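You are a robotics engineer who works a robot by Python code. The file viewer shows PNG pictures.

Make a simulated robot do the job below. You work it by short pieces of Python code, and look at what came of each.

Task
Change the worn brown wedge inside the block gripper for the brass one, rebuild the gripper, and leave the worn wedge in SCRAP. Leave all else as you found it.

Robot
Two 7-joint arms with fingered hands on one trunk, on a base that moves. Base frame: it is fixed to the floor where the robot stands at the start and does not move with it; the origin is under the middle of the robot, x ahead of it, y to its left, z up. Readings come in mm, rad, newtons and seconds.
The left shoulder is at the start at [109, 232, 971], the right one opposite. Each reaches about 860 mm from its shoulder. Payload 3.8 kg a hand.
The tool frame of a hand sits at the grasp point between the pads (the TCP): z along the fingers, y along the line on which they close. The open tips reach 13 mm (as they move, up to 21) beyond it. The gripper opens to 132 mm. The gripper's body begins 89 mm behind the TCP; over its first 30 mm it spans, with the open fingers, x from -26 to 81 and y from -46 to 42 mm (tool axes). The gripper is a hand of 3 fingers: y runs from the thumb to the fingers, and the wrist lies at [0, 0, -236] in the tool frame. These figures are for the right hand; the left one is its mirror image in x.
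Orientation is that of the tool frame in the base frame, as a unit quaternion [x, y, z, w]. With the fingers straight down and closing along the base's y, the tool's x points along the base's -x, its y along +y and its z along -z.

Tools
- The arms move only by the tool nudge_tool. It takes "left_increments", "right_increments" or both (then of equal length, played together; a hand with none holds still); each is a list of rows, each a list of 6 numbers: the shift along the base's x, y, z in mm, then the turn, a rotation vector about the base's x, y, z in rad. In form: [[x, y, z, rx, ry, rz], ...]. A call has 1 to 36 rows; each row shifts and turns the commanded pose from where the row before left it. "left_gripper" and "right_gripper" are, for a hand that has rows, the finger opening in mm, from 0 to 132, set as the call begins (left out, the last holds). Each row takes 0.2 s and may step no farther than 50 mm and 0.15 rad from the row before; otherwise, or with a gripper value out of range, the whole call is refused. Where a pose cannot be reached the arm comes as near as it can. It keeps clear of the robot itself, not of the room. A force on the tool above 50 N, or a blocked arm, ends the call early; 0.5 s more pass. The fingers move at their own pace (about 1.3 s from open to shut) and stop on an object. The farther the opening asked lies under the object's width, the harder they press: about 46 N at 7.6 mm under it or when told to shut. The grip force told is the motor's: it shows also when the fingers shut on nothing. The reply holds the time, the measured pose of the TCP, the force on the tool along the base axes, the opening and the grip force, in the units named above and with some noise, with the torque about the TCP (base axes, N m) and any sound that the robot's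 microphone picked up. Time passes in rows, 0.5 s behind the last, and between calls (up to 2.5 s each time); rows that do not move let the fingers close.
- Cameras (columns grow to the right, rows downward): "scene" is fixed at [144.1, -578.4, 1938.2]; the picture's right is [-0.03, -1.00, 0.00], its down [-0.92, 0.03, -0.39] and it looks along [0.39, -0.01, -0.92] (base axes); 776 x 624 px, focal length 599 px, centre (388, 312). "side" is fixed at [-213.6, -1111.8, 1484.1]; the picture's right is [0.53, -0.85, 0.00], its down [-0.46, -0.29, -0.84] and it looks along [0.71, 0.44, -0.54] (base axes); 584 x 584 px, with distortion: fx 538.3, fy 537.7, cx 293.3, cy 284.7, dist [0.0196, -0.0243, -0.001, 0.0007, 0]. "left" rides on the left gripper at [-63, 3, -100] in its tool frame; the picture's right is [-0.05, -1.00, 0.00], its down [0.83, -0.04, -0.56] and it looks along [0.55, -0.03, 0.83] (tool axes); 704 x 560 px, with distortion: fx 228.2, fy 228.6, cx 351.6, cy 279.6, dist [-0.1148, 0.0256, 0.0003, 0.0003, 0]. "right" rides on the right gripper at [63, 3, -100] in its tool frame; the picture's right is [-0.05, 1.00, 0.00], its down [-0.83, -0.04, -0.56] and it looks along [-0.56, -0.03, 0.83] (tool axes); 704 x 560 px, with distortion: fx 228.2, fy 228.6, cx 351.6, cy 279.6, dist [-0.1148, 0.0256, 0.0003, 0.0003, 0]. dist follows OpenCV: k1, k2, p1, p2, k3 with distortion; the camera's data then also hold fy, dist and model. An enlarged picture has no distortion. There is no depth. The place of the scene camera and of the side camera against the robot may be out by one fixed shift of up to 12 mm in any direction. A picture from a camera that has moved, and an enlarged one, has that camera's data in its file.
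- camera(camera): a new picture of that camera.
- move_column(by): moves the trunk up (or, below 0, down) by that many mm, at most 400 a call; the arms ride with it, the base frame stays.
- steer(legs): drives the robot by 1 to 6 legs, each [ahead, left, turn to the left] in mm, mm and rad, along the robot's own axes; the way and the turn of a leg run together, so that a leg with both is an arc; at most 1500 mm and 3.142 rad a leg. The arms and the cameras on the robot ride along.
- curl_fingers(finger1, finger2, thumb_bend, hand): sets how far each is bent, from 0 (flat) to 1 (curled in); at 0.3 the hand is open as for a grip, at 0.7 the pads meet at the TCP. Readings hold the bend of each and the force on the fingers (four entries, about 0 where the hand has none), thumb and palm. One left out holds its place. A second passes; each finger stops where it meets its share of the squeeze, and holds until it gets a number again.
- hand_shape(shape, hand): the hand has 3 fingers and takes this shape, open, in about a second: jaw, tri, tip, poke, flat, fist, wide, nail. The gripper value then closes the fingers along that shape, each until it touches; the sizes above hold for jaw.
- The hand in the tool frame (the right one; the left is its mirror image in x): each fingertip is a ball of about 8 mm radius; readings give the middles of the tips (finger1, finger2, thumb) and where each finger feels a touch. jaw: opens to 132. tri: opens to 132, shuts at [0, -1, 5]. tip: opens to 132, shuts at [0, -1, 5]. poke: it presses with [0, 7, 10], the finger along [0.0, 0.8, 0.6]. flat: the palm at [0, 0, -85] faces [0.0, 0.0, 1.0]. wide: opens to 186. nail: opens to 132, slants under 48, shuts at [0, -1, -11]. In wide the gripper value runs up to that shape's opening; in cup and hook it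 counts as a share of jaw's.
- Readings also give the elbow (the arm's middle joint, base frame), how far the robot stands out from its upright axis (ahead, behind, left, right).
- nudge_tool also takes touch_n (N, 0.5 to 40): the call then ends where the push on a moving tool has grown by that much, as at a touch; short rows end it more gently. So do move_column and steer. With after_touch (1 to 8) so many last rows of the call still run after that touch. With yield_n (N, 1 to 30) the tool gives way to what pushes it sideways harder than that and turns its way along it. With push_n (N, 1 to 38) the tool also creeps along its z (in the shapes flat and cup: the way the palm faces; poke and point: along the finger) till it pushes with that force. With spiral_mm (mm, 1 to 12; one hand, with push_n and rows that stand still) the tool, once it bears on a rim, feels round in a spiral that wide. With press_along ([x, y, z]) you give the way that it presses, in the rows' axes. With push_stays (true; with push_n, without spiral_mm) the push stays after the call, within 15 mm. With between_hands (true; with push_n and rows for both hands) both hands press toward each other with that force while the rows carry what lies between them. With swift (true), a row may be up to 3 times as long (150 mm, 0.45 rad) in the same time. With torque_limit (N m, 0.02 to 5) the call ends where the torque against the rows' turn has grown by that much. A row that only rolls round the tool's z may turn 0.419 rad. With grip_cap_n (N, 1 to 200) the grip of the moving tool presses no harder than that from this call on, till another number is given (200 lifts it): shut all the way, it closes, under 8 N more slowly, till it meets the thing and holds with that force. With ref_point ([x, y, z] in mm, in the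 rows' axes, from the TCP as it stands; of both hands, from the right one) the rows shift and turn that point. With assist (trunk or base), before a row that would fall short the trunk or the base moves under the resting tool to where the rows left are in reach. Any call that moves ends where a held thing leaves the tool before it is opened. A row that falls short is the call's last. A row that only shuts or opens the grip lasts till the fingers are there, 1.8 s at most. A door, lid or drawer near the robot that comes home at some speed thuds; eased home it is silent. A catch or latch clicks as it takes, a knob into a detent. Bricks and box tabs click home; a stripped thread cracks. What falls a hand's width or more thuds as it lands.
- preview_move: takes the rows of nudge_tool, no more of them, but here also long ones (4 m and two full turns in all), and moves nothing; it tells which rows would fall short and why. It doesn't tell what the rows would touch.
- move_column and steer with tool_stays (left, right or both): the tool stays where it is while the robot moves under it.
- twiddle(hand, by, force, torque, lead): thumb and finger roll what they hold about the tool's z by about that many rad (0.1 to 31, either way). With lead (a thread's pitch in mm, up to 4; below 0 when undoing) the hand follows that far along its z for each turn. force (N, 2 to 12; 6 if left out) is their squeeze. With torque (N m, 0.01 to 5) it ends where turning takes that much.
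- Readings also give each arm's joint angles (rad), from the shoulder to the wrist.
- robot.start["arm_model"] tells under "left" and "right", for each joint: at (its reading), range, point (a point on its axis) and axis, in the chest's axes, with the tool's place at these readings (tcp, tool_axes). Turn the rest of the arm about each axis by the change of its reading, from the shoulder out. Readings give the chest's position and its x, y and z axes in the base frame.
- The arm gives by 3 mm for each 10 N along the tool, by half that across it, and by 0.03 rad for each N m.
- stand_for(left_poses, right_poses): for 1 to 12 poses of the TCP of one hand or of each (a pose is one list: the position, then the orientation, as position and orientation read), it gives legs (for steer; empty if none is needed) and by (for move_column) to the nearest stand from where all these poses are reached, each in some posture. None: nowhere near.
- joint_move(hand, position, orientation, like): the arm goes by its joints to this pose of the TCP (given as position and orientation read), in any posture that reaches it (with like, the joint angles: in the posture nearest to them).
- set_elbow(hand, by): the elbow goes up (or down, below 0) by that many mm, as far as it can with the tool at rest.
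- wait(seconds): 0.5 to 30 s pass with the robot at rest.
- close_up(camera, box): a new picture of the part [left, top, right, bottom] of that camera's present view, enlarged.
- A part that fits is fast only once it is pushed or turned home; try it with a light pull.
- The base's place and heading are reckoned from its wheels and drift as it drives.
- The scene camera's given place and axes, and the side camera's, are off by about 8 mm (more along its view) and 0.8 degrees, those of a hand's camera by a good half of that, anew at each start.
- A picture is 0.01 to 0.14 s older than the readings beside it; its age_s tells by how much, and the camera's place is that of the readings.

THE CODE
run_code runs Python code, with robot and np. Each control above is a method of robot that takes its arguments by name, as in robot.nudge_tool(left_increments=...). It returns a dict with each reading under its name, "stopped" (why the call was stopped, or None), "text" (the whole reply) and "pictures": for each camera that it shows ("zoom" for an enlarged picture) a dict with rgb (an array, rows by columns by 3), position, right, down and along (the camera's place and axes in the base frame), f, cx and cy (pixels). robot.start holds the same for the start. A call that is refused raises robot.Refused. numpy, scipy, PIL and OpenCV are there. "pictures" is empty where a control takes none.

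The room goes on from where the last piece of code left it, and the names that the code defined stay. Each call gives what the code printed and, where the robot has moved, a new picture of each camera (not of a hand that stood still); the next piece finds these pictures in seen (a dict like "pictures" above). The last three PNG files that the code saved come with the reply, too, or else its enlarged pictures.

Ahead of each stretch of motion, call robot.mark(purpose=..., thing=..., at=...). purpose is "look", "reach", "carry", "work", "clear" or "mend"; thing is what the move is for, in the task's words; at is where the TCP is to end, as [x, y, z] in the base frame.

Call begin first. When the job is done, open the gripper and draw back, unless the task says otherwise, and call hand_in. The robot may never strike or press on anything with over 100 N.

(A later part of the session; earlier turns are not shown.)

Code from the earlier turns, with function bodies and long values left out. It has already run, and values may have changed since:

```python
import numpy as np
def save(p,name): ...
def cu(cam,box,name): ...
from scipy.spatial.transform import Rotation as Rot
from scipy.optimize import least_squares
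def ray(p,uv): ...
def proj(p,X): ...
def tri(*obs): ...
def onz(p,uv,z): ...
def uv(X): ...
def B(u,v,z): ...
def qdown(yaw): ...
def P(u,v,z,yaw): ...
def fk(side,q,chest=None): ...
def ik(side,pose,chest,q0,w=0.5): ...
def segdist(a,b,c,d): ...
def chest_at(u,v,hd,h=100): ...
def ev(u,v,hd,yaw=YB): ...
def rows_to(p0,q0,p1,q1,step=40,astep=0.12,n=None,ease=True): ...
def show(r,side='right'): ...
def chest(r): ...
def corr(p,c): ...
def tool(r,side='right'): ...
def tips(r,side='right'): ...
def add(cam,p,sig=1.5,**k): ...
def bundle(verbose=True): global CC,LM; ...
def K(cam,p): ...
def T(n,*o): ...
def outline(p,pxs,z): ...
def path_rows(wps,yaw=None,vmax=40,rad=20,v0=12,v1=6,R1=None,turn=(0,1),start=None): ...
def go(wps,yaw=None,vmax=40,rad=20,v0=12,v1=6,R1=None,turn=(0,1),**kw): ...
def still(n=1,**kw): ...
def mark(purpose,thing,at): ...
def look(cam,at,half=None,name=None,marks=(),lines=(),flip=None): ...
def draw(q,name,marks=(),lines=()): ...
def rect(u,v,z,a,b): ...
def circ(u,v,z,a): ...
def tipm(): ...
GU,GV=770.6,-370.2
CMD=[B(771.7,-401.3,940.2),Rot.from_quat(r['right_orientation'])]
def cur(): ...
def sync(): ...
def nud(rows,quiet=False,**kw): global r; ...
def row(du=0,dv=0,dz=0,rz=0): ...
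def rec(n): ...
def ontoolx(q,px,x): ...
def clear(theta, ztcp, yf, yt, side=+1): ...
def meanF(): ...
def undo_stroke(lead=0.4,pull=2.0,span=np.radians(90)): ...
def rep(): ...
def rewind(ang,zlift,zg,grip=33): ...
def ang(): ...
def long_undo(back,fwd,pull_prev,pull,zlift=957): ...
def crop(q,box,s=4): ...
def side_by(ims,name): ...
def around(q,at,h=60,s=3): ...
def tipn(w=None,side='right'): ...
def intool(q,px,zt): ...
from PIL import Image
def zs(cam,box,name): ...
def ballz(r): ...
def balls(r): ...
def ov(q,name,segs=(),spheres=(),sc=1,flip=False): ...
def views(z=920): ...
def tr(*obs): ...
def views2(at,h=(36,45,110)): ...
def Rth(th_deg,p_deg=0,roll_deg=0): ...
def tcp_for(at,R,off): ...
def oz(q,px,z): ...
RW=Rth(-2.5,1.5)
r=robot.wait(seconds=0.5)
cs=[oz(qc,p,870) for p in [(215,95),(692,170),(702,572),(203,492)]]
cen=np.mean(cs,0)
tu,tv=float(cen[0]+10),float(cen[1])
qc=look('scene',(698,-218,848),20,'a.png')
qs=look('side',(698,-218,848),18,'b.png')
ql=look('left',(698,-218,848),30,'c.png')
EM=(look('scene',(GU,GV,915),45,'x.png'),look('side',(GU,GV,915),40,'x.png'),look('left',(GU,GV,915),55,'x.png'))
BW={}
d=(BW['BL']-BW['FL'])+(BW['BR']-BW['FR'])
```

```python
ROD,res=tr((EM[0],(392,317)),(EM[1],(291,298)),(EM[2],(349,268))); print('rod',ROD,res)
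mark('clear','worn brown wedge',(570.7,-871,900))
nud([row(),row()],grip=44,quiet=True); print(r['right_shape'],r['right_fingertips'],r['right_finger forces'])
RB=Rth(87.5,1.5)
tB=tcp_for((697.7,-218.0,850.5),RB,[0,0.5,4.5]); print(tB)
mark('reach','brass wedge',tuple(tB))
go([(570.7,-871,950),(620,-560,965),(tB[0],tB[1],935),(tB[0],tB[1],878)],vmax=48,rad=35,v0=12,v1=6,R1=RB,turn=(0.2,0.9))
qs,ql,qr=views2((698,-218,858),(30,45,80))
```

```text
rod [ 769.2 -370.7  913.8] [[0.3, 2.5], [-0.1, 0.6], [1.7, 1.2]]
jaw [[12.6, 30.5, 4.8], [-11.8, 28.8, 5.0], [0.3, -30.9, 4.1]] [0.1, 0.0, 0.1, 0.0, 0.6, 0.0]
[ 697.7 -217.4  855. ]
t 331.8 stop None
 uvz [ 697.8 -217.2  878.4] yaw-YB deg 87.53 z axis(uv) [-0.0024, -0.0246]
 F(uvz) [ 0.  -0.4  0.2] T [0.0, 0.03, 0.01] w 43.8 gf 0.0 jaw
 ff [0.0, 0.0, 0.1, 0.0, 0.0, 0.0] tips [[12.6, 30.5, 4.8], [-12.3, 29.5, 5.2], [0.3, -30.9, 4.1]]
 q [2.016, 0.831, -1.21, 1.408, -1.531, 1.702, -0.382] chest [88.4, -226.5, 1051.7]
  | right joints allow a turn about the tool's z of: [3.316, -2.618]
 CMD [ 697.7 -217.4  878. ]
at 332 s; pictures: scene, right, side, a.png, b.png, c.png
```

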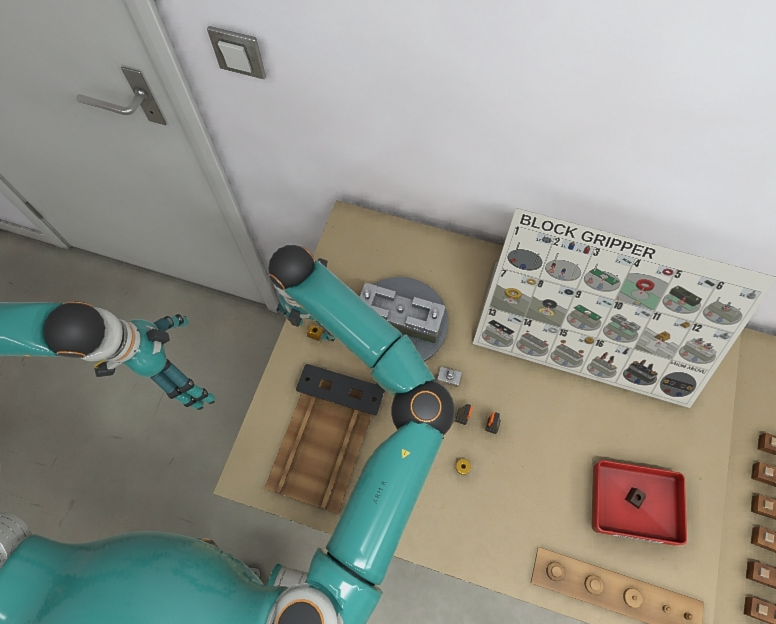

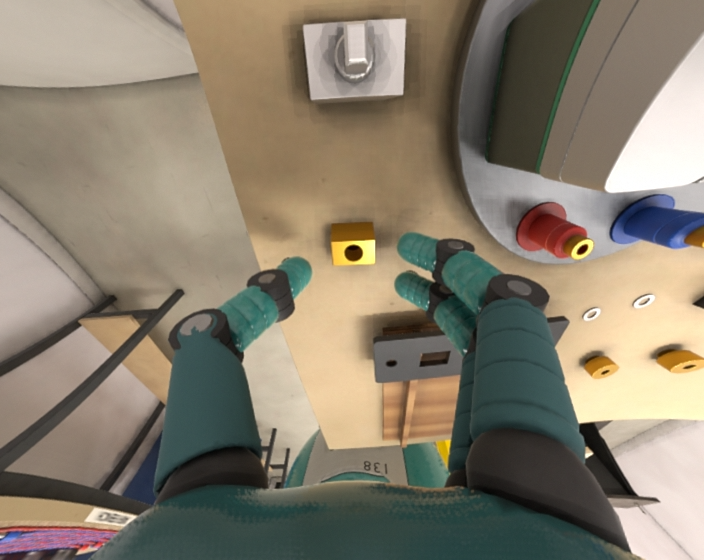

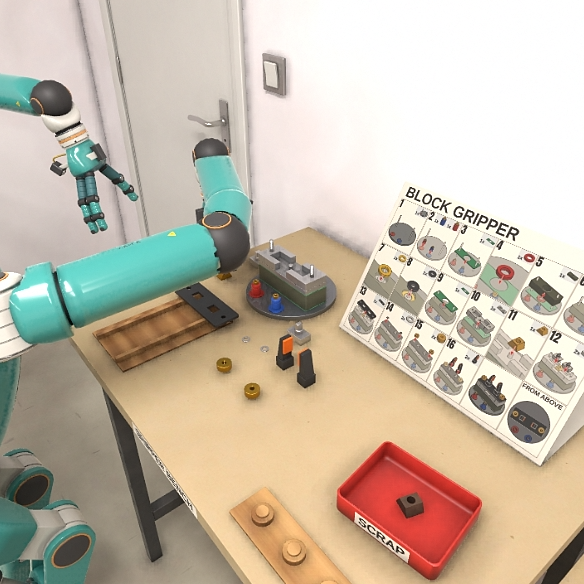

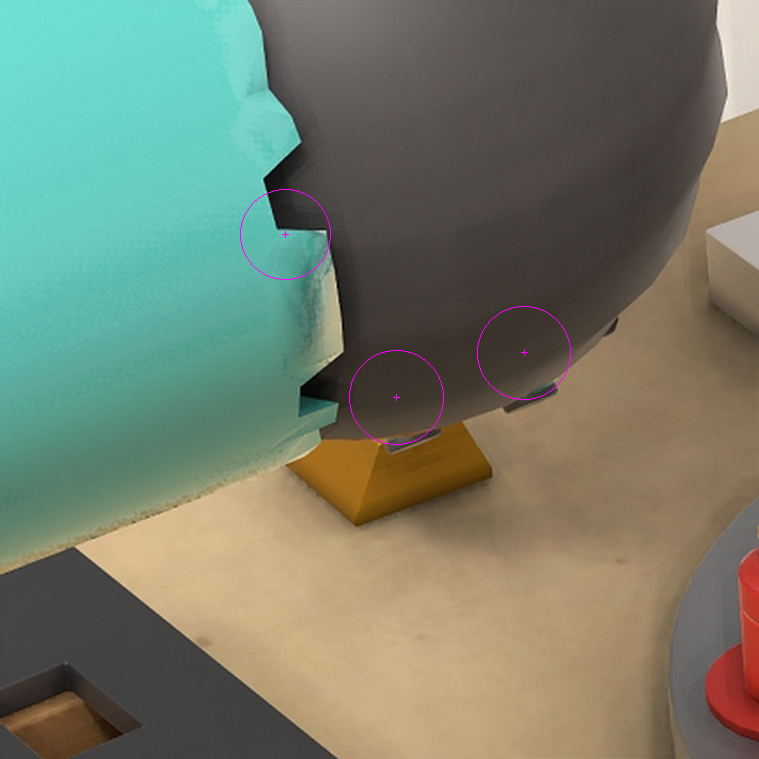

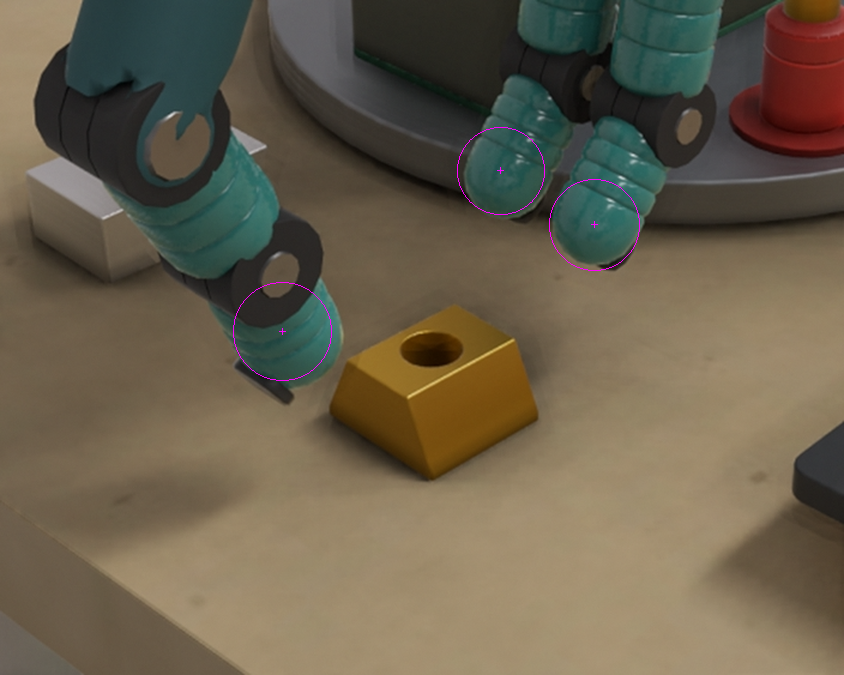

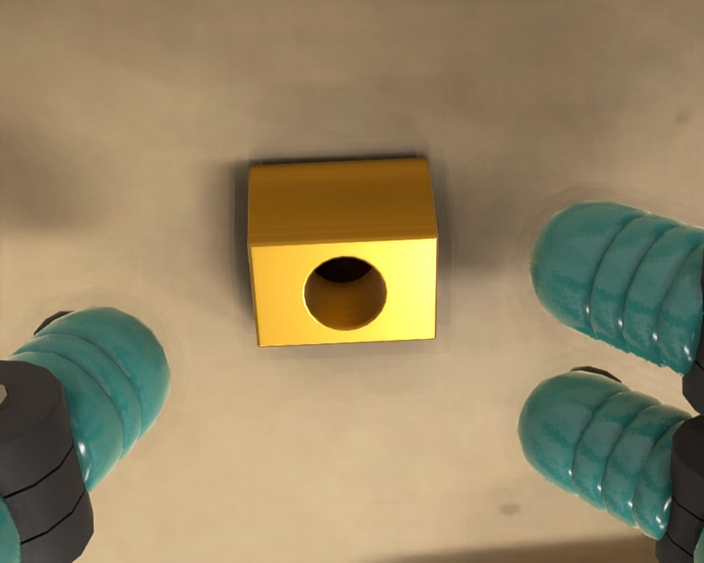

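```python
W_={k:oz(qr,px,854.8) for k,px in dict(BL=(248,246),BR=(438,236),FR=(436,338),FL=(259,346),hole=(344,293)).items()}
print(W_)
d=(W_['FL']-W_['FR'])+(W_['BL']-W_['BR']); yawB=np.degrees(np.arctan2(d[1],d[0])); print(yawB,np.linalg.norm(d)/2)
cen=np.mean([W_[k] for k in ('BL','BR','FR','FL')],0); print(cen)
meas=uv(np.array(r['right_position'])); off=meas-uv(CMD[0]); print(off)
RB=Rth((yawB+87.5)/2,1.5)
tB=tcp_for((cen[0],cen[1],850.3),RB,[0,0.0,4.5]); print(tB)
go([(tB[0]-off[0],tB[1]-off[1],855.0)],vmax=10,v0=6,v1=3,R1=RB)
print(ballz(r))
qs,ql,qr=views2((698,-218,850),(30,40,80))
```

```text
{'BL': array([ 703.9, -204.1,  854.8]), 'BR': array([ 702.9, -230.1,  854.8]), 'FR': array([ 687. , -229.4,  854.8]), 'FL': array([ 688.1, -203.6,  854.8]), 'hole': array([ 695.5, -216.6,  854.8])}
87.67846941016727 25.921275045799742
[ 695.5 -216.8  854.8]
[0.1 0.2 0.4]
[ 695.5 -216.7  854.8]
t 332.8 stop None
 uvz [ 696.1 -216.6  855.5] yaw-YB deg 87.53 z axis(uv) [-0.0024, -0.0246]
 F(uvz) [ 0.1 -0.3 -0.9] T [0.01, 0.0, -0.02] w 43.8 gf 0.1 jaw
 ff [0.0, 0.1, 0.0, 0.0, 0.0, 0.0] tips [[12.6, 30.5, 4.8], [-12.3, 29.5, 5.2], [0.3, -30.9, 4.1]]
 q [1.979, 0.829, -1.222, 1.431, -1.553, 1.665, -0.37] chest [88.4, -226.4, 1051.7]
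  | right joints allow a turn about the tool's z of: [3.316, -2.618]
 CMD [ 695.4 -216.9  855. ]
[[ 707.3 -247.8  851.4]
 [ 682.5 -245.7  851. ]
 [ 697.7 -185.9  850.6]]
at 333 s; pictures: scene, right, side, a.png, b.png, c.png
```

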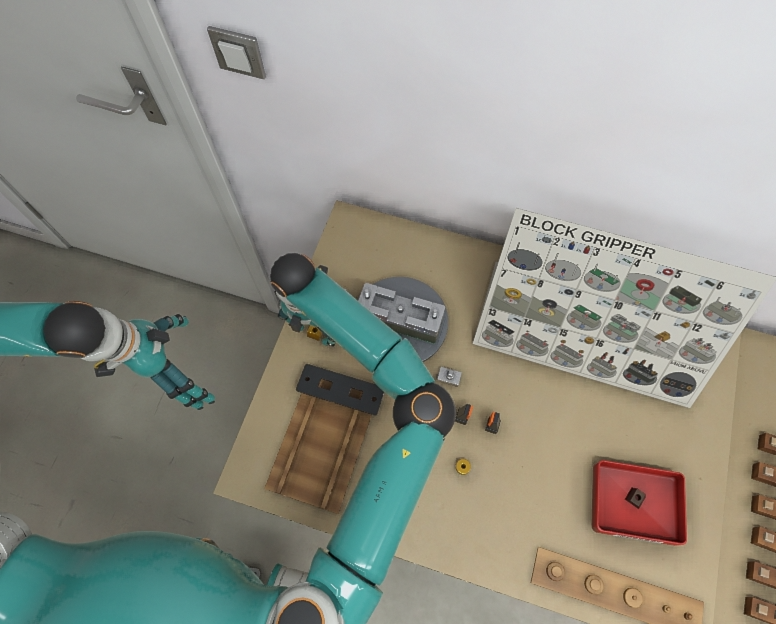

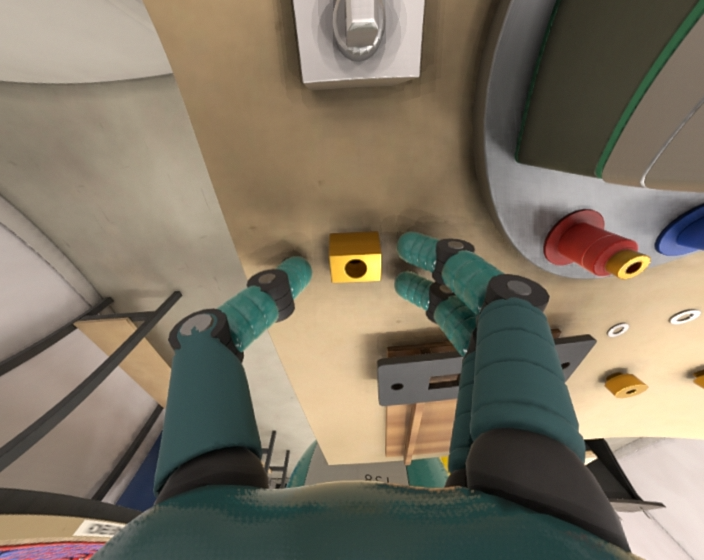

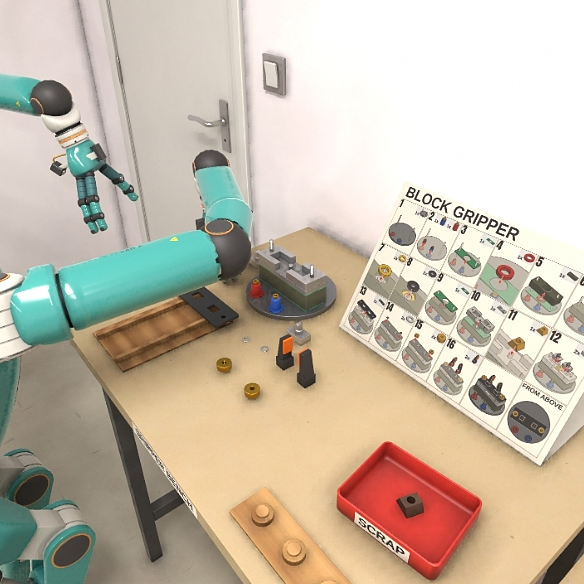

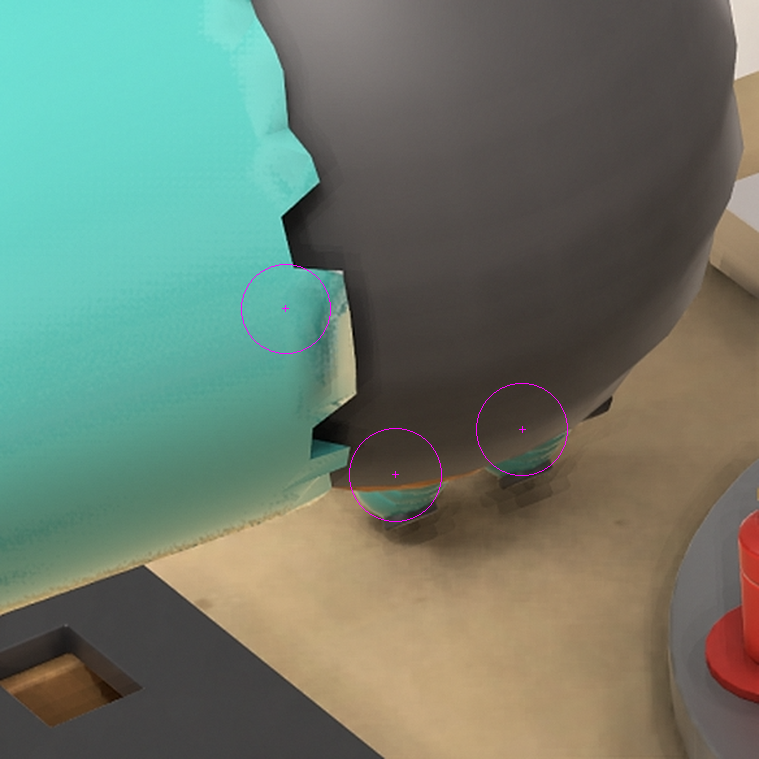

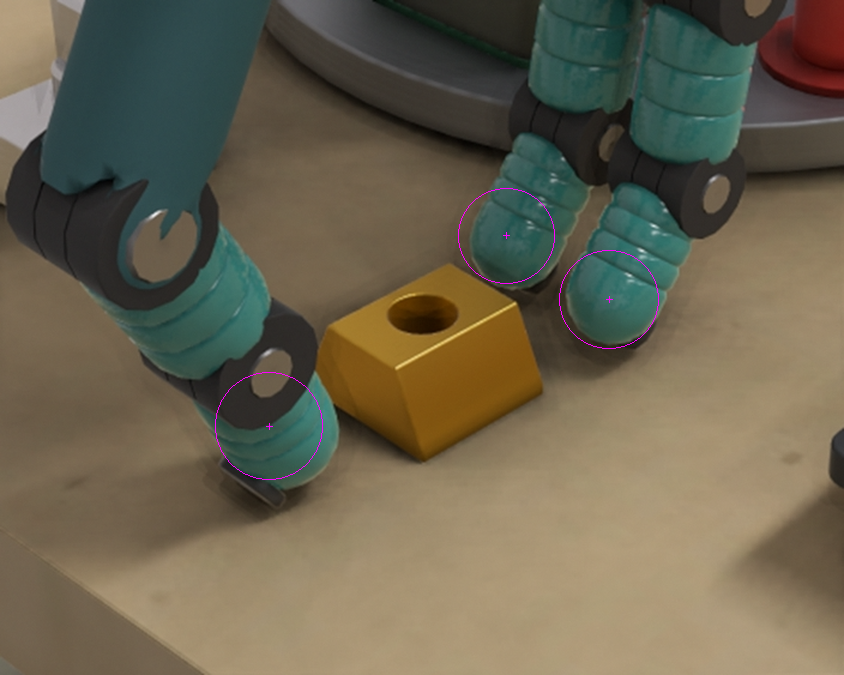

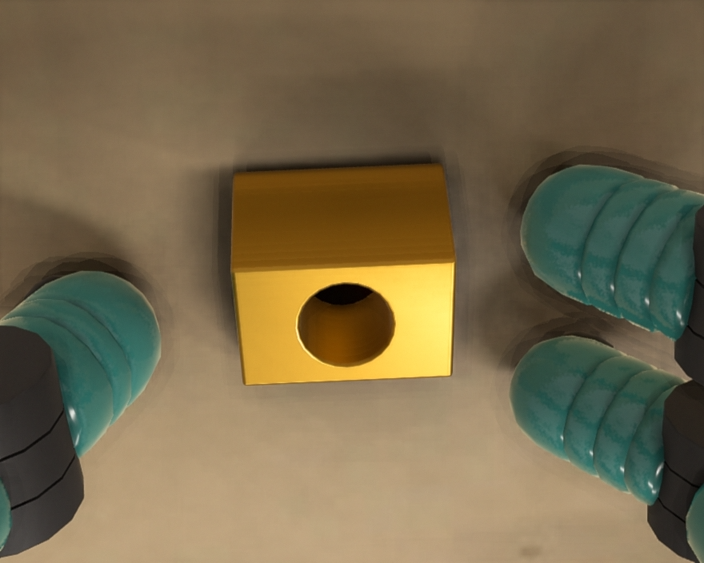

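```python
print(np.round(intool(qr,(346,324),0.7),1))
nud([row()]*4,grip=0,grip_cap_n=12)
qs,ql,qr=views2((698,-218,850),(30,40,80))
```

```text
[-0.4  0.3  0.7]
t 335.0 stop None
 uvz [ 696.2 -217.   855.8] yaw-YB deg 87.53 z axis(uv) [-0.0024, -0.0246]
 F(uvz) [0.2 0.4 0.4] T [-0.02, 0.02, 0.01] w 20.3 gf 11.5 jaw
 ff [7.1, 4.2, 0.0, 0.0, 10.4, 0.0] tips [[12.0, 19.3, 6.2], [-12.2, 16.9, 5.1], [0.1, -16.9, 3.2]]
 q [1.981, 0.829, -1.222, 1.431, -1.555, 1.667, -0.37] chest [88.4, -226.5, 1051.7]
  | left_mean force: [0.13, 0.15, 0.05]
  | right_mean force: [-0.07, -0.14, 0.09]
  | right_touch: [[10.7, 13.9, 4.6], [-7.0, 16.3, 12.4], [1.3, -10.0, 4.3]]
  | right joints allow a turn about the tool's z of: [3.316, -2.618]
 CMD [ 695.4 -216.9  855. ]
at 335 s; pictures: scene, right, side, a.png, b.png, c.png
```

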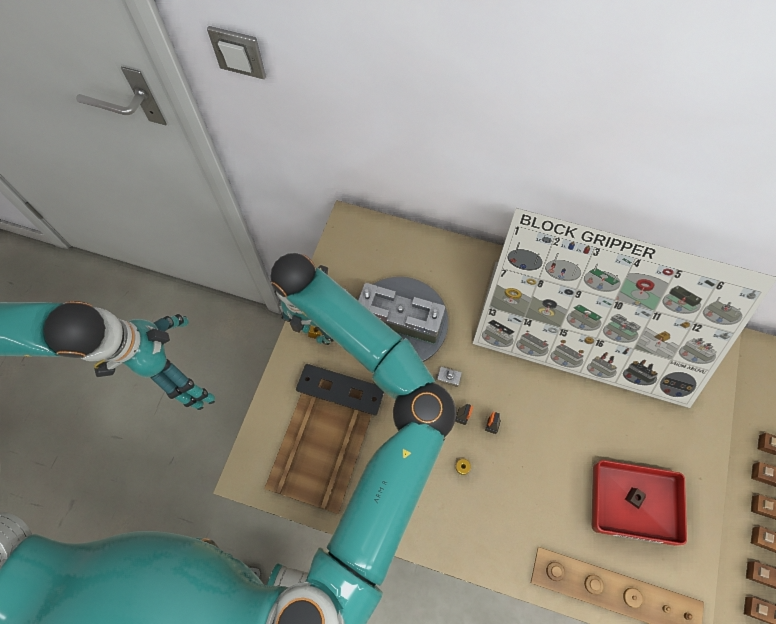

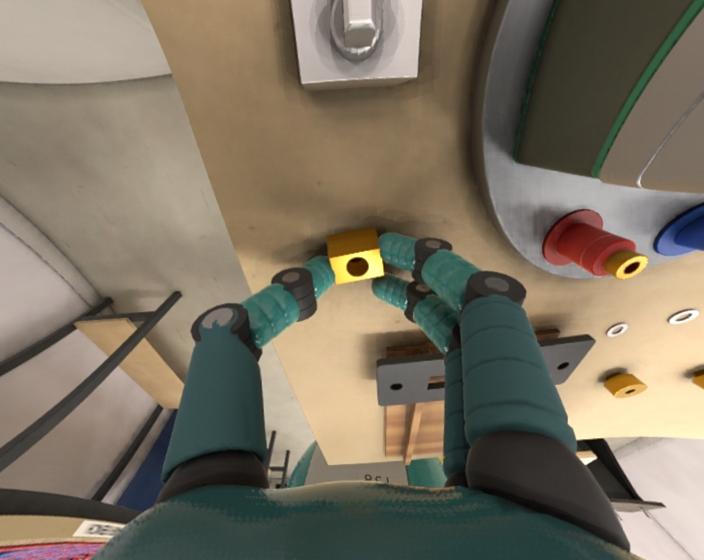

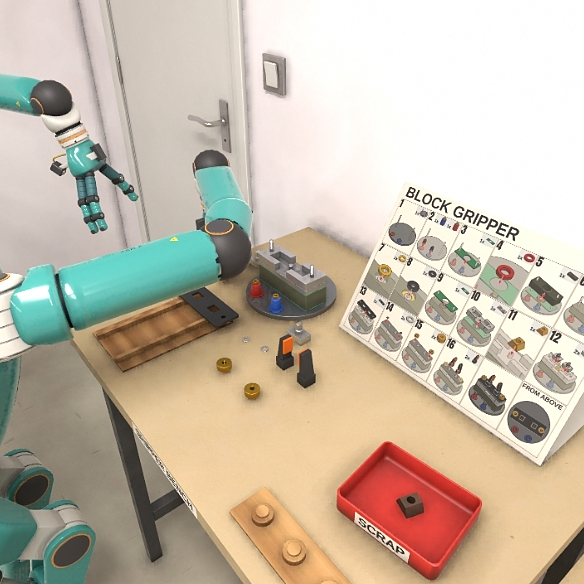

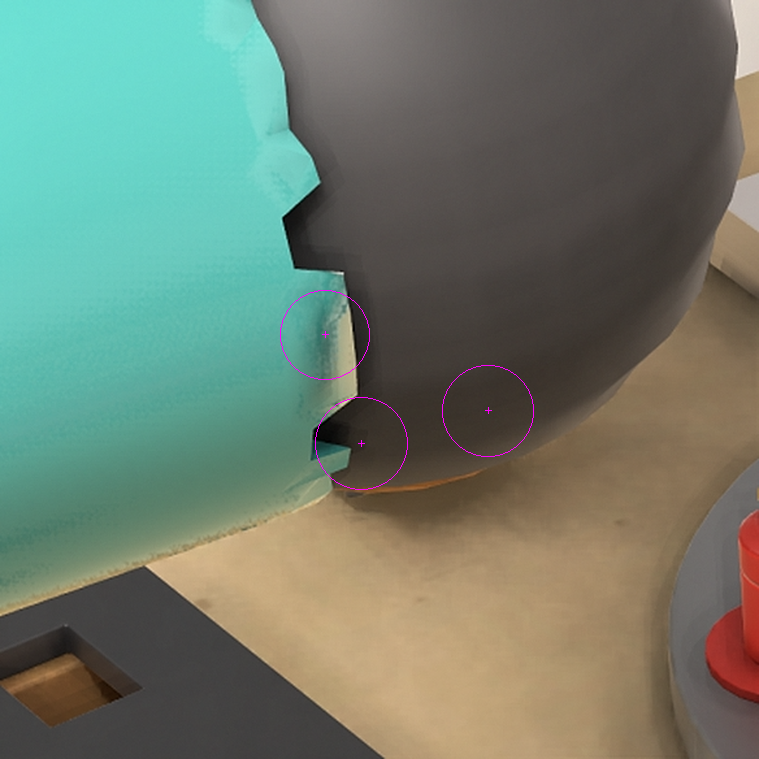

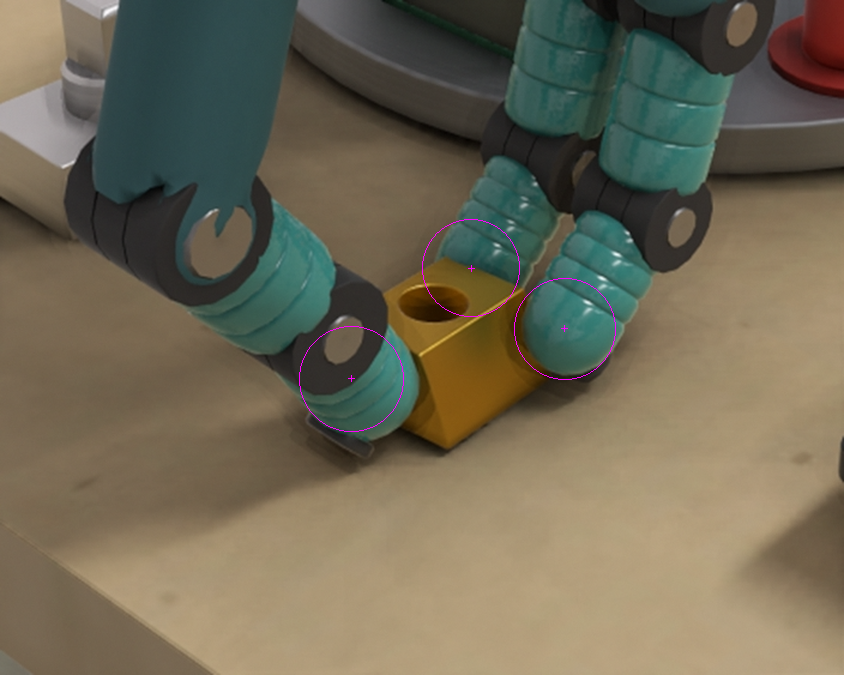

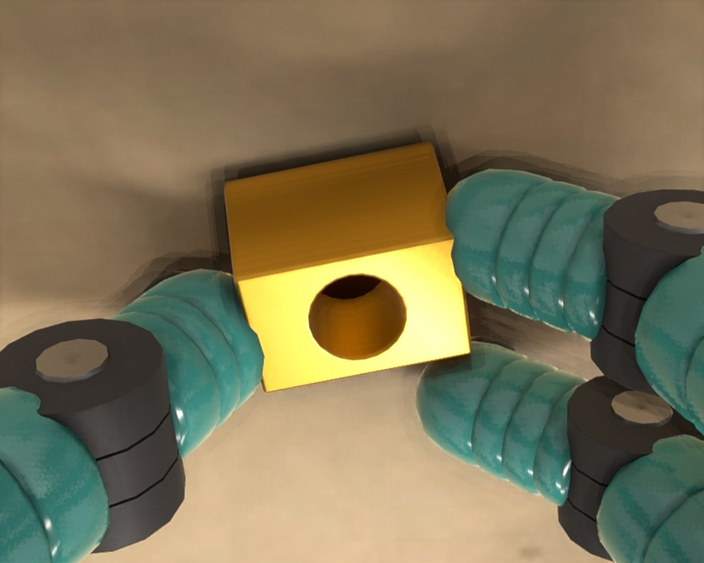

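```python
W_={k:oz(qr,px,854.8) for k,px in dict(BL=(237,281),BR=(453,238),FR=(469,353),FL=(265,391),hole=(358,316)).items()}
d=(W_['FL']-W_['FR'])+(W_['BL']-W_['BR']); yawB=np.degrees(np.arctan2(d[1],d[0])); cen=np.mean([W_[k] for k in ('BL','BR','FR','FL')],0); print(yawB,cen)
meas=uv(np.array(r['right_position'])); off=meas-uv(CMD[0])
RB=Rth(yawB-17.8,2.5)
tB=tcp_for((cen[0],cen[1],850),RB,[6,1.0,6.5]); print(tB,off)
mark('mend','brass wedge',tuple(tB))
rows=path_rows([(tB[0]-off[0],tB[1]-off[1],856.0)],vmax=3,v0=2,v1=2,R1=RB)
nud([row()]+[list(map(float,x)) for x in rows],grip=76)
print(ballz(r))
qs,ql,qr=views2((698,-218,850),(30,50,110))
```

```text
96.86059757740458 [ 696.3 -218.   854.8]
[ 690.6 -215.6  856.5] [ 0.8 -0.1  0.8]
t 337.3 stop None
 uvz [ 690.  -215.3  856.3] yaw-YB deg 79.04 z axis(uv) [-0.009, -0.0428]
 F(uvz) [ 0.4  0.  -0.1] T [0.02, -0.01, -0.03] w 75.1 gf 0.1 jaw
 ff [0.0, 0.0, 0.1, 0.0, 0.0, 0.0] tips [[12.4, 45.9, 5.4], [-11.8, 46.0, 4.4], [-0.5, -47.0, 3.8]]
 q [1.988, 0.819, -1.227, 1.436, -1.55, 1.684, -0.204] chest [88.5, -226.4, 1051.7]
  | right joints allow a turn about the tool's z of: [3.142, -2.793]
 CMD [ 689.8 -215.5  856. ]
[[ 693.4 -262.9  852.9]
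 [ 669.6 -258.3  853.9]
 [ 698.4 -169.2  850.5]]
at 337 s; pictures: scene, right, side, a.png, b.png, c.png
```

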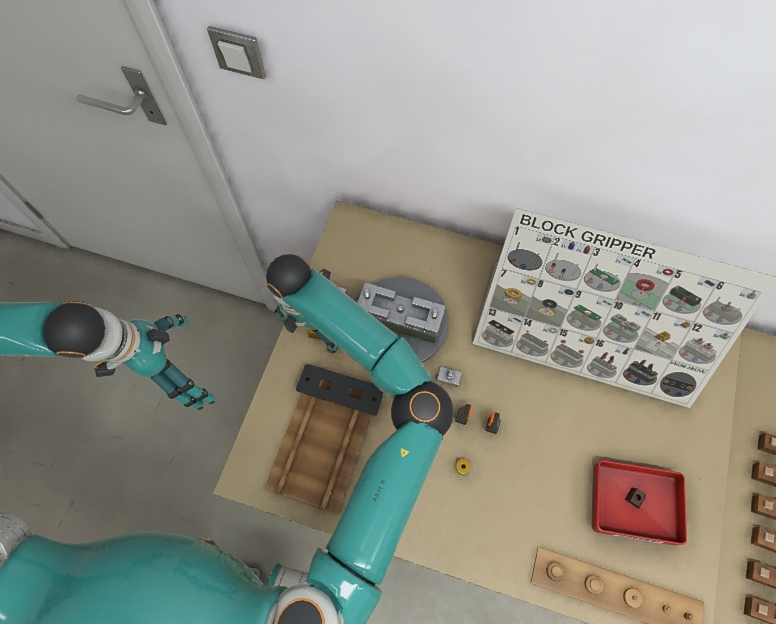

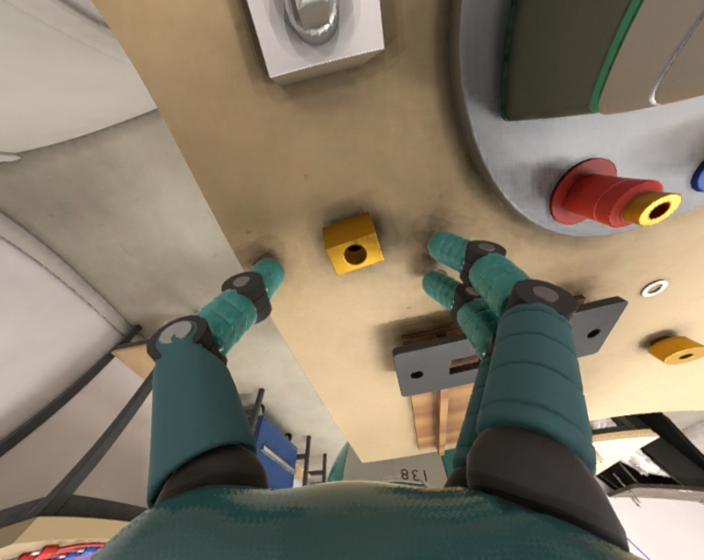

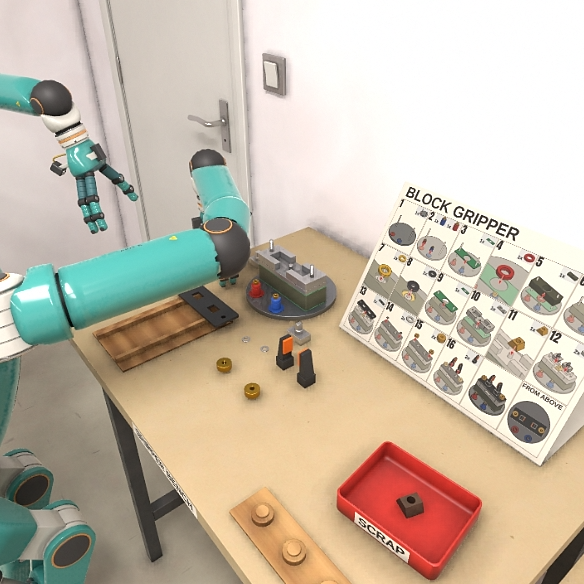

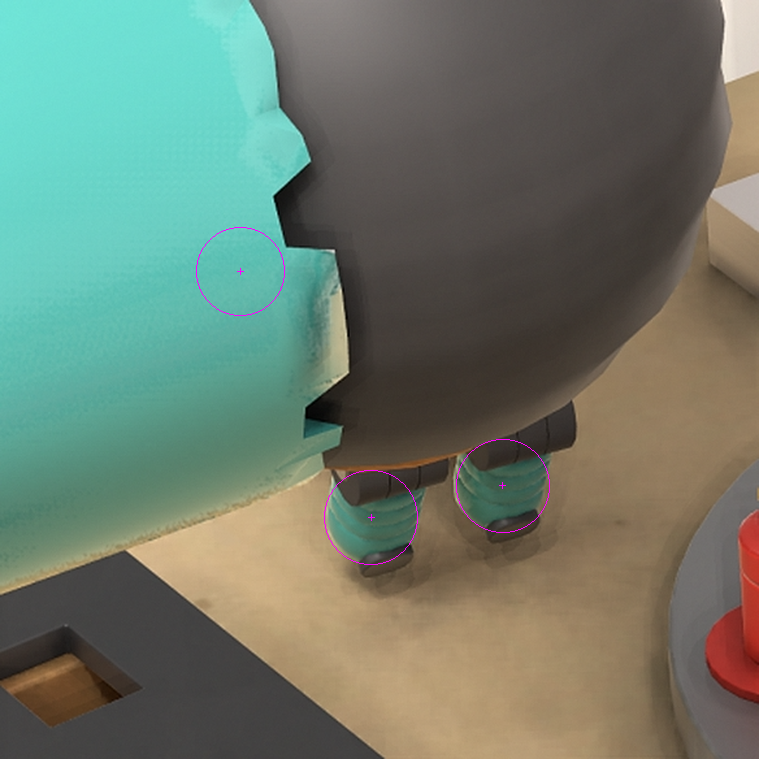

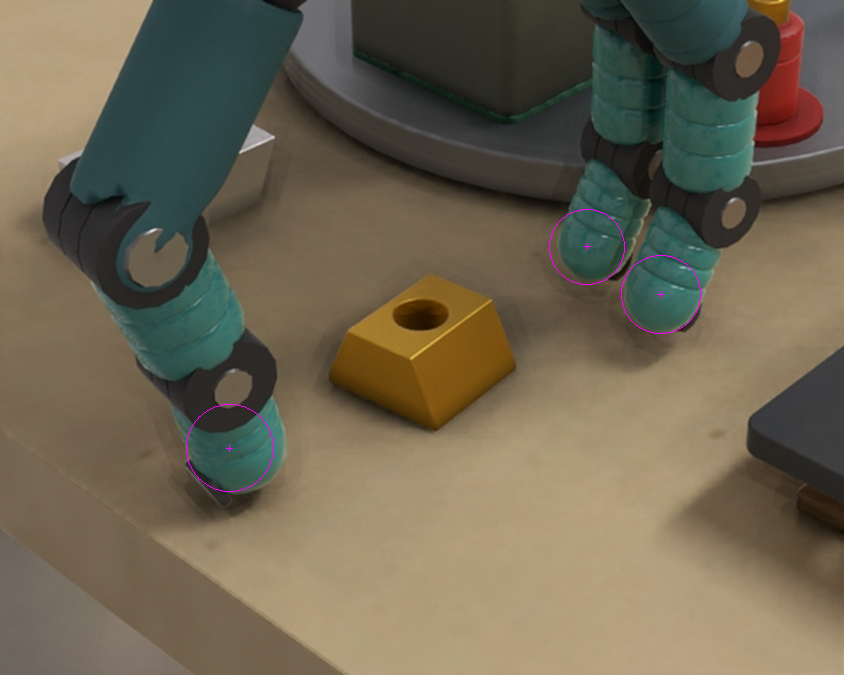

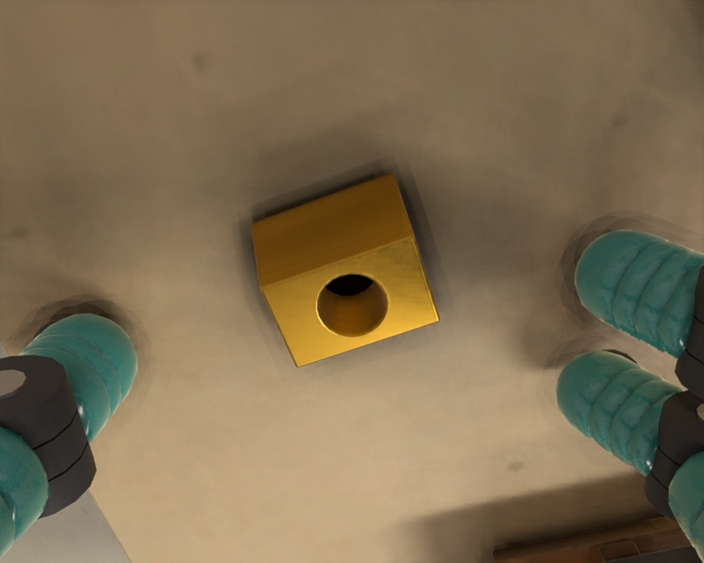

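```python
def totool(X,r_=None):
    r_=r_ or r
    return np.round(Rot.from_quat(r_['right_orientation']).inv().apply(np.array(X)-np.array(r_['right_position'])),1)
W_={k:onz(qr,px,854.8) for k,px in dict(BL=(261,289),BR=(414,236),FR=(439,320),FL=(297,367),hole=(352,305)).items()}
Wt={k:totool(v) for k,v in W_.items()}; print(Wt)
d=(Wt['FR']-Wt['FL'])+(Wt['BR']-Wt['BL']); a_=np.degrees(np.arctan2(d[0],d[1])); c_=np.mean([Wt[k] for k in ('BL','BR','FR','FL')],0); print(a_,c_)
if abs(c_[0]-6)<1.5 and abs(a_-17.8)<3:
    nud([row(dz=-0.6)],quiet=True,grip_cap_n=16)
    r=robot.curl_fingers(finger1=0.72,thumb_bend=0.72,hand='right'); show(r)
    r=robot.wait(seconds=0.8); show(r)
    print(ballz(r))
    qs,ql,qr=views2((698,-218,850),(30,40,90))
```

```text
{'BL': array([ 11.6, -13.6,   0.9]), 'BR': array([19. , 10.8,  2. ]), 'FR': array([ 4.1, 15.1,  2.2]), 'FL': array([-3.4, -9.1,  1.1]), 'hole': array([7.8, 0.8, 1.5])}
17.044720534057436 [7.8 0.8 1.5]
at 337 s; pictures: none, as the robot has not moved
```

```python
nud([row(du=1.7,dv=-0.3,dz=-0.6)],quiet=True,grip_cap_n=16); print(uv(np.array(r['right_position'])))
r=robot.curl_fingers(finger1=0.72,thumb_bend=0.72,hand='right')
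r=robot.wait(seconds=0.8); show(r)
print(ballz(r))
qs,ql,qr=views2((698,-218,850),(30,40,90))
```

```text
[ 692.5 -215.6  855. ]
t 339.8 stop None
 uvz [ 692.9 -214.8  856.6] yaw-YB deg 79.29 z axis(uv) [-0.0067, -0.0446]
 F(uvz) [0.1 0.9 2.4] T [-0.06, -0.02, -0.01] w 23.1 gf 8.2 fingers
 ff [7.2, 0.0, 0.0, 0.1, 8.0, 0.0] tips [[12.7, 25.0, 7.2], [-11.8, 46.0, 4.4], [0.7, -11.3, 3.7]]
 q [1.988, 0.817, -1.227, 1.428, -1.553, 1.682, -0.215] chest [88.3, -226.3, 1051.7]
  | left_mean force: [-0.22, 0.24, 0.42]
  | right_mean force: [0.51, 0.75, 1.97]
  | right_touch: [[10.4, 19.9, 7.0], -, [1.8, -5.1, 5.2]]
[[ 700.7 -242.   850.6]
 [ 672.7 -257.9  854.3]
 [ 695.6 -204.   852.4]]
at 340 s; pictures: scene, right, side, a.png, b.png, c.png
```

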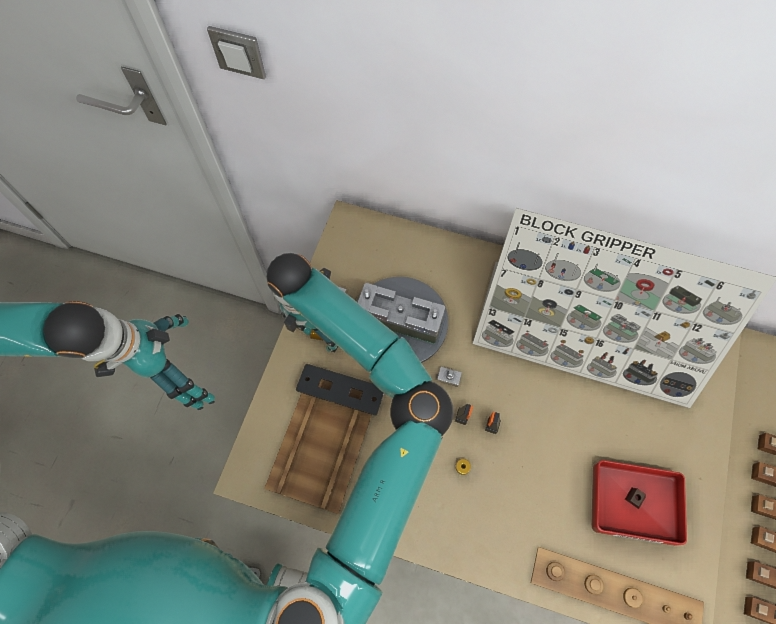

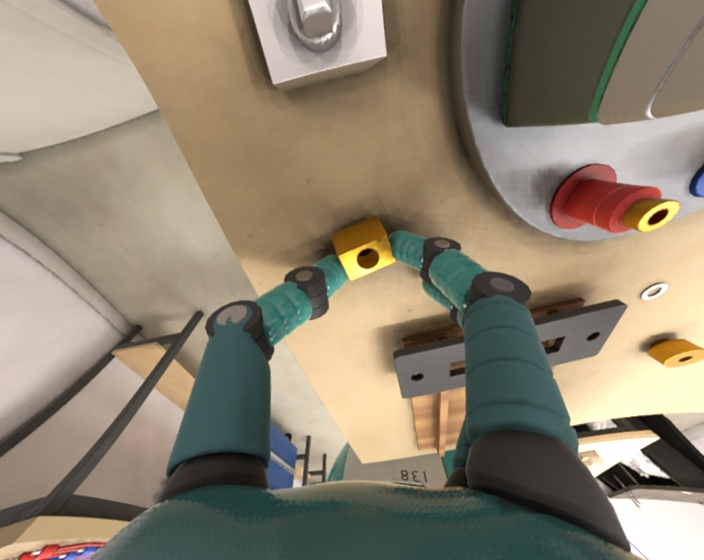

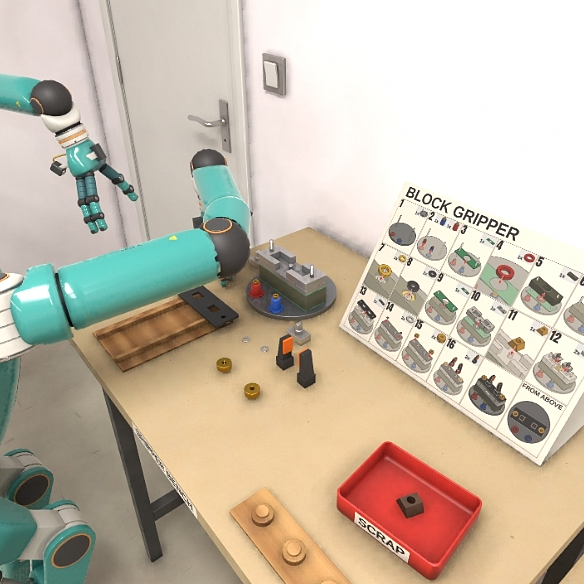

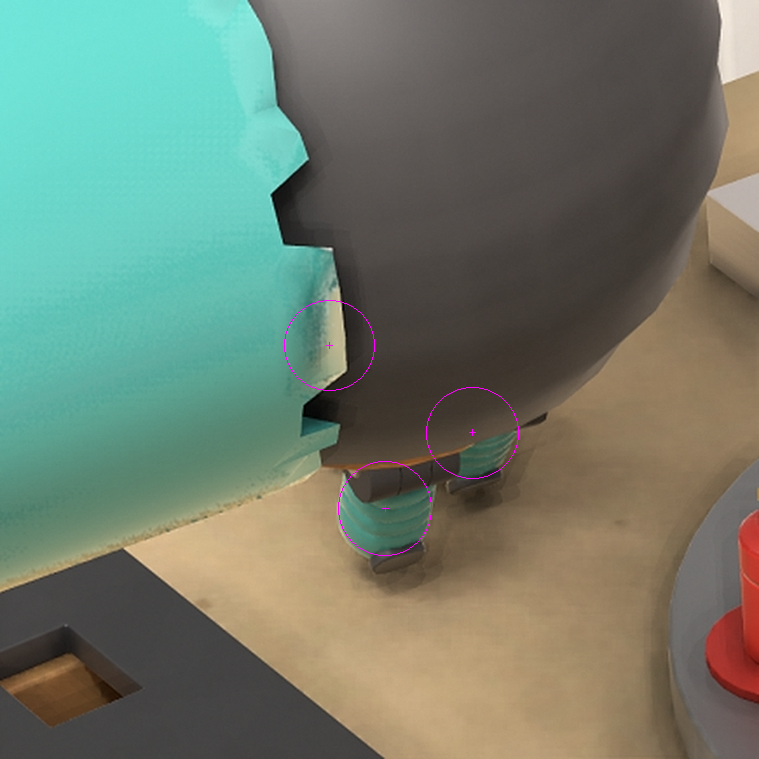

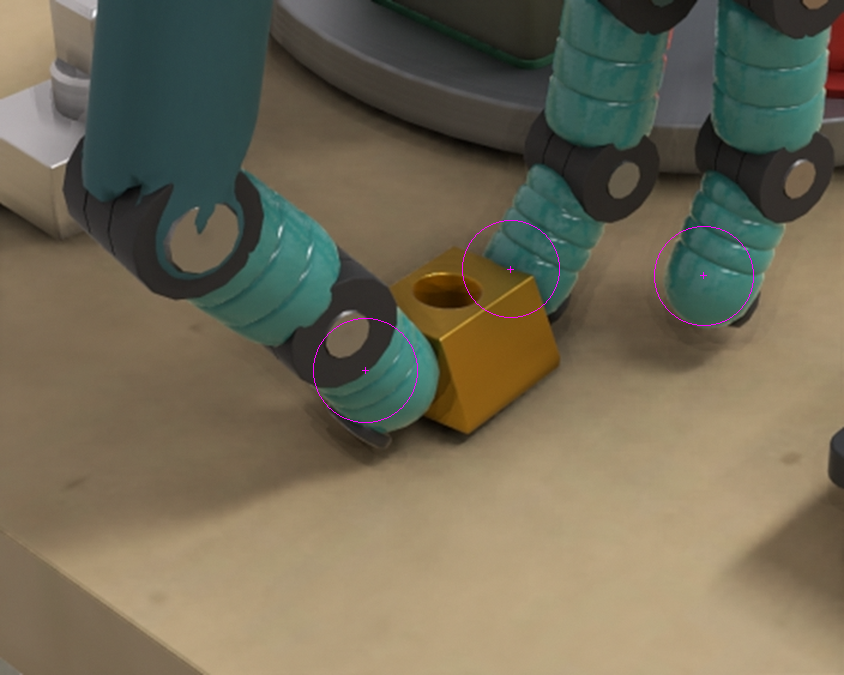

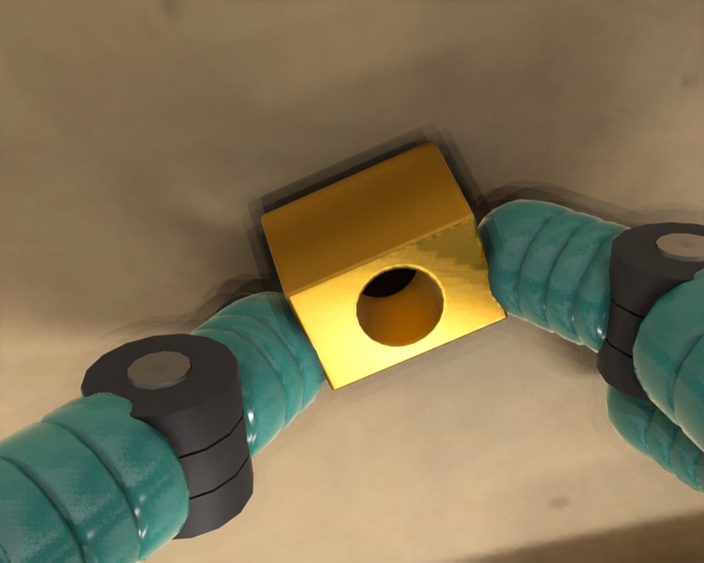

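```python
r=robot.curl_fingers(finger2=0.39,hand='right'); show(r)
def pnp_wedge(q,px,R0=None):
    # top corners BL,BR,FR,FL in picture order + base corners
    model=np.array(px['model'],float); pts=np.array(px['pts'],float)
    def f(p):
        Rm=Rot.from_rotvec(p[:3])
        return np.concatenate([np.array(proj(q,Rm.apply(m)+p[3:]))-t for m,t in zip(model,pts)])
    s=least_squares(f,px['p0']); return s
RWi=Rth(-20,3)
tW=tcp_for((769.6,-370.7,935),RWi,[6.5,7,1]); print(tW)
if r['right_finger forces'][0]>4 and r['right_finger forces'][4]>4:
    mark('carry','brass wedge',(tW[0],tW[1],919.5))
    c=uv(CMD[0])
    go([(c[0],c[1],965),(735,-320,975),(tW[0],tW[1],965),(tW[0],tW[1],941)],vmax=30,rad=25,v0=5,v1=4,R1=RWi,turn=(0.15,0.85))
    qs,ql,qr=views2((770,-370,925),(26,34,80))
```

```text
t 340.6 stop None
 uvz [ 692.8 -214.8  856.5] yaw-YB deg 79.29 z axis(uv) [-0.0067, -0.0446]
 F(uvz) [-0.   0.7  2.2] T [-0.04, 0.01, 0.03] w 23.0 gf 7.8 fingers
 ff [7.3, 0.0, 0.0, 0.0, 8.3, 0.1] tips [[12.7, 25.0, 7.2], [-12.0, 58.9, 5.3], [0.7, -11.3, 3.7]]
 q [1.988, 0.817, -1.227, 1.428, -1.553, 1.682, -0.215] chest [88.3, -226.3, 1051.7]
  | left_mean force: [0.04, 0.06, 0.13]
  | right_mean force: [0.24, 0.67, 2.21]
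  | right_touch: [[10.8, 20.2, 6.9], -, [1.9, -4.6, 5.0]]
[ 778.4 -367.   935.6]
t 344.8 stop None
 uvz [ 778.9 -367.7  941.7] yaw-YB deg -19.72 z axis(uv) [-0.0452, 0.0143]
 F(uvz) [-0.5 -0.2 -1.9] T [-0.01, 0.02, 0.0] w 23.1 gf 7.0 fingers
 ff [7.6, 0.0, 0.1, 0.1, 7.6, 0.0] tips [[12.0, 26.0, 7.7], [-12.0, 58.9, 5.3], [0.7, -11.3, 3.7]]
 q [2.124, 1.009, -1.314, 1.012, -1.405, 1.766, 0.962] chest [87.0, -226.7, 1051.8]
  | right_touch: [[10.0, 19.8, 7.0], -, [3.4, -5.5, 5.3]]
  | right joints allow a turn about the tool's z of: [2.094, -3.84]
 CMD [ 778.4 -367.   941. ]
at 345 s; pictures: scene, right, side, a.png, b.png, c.png
```

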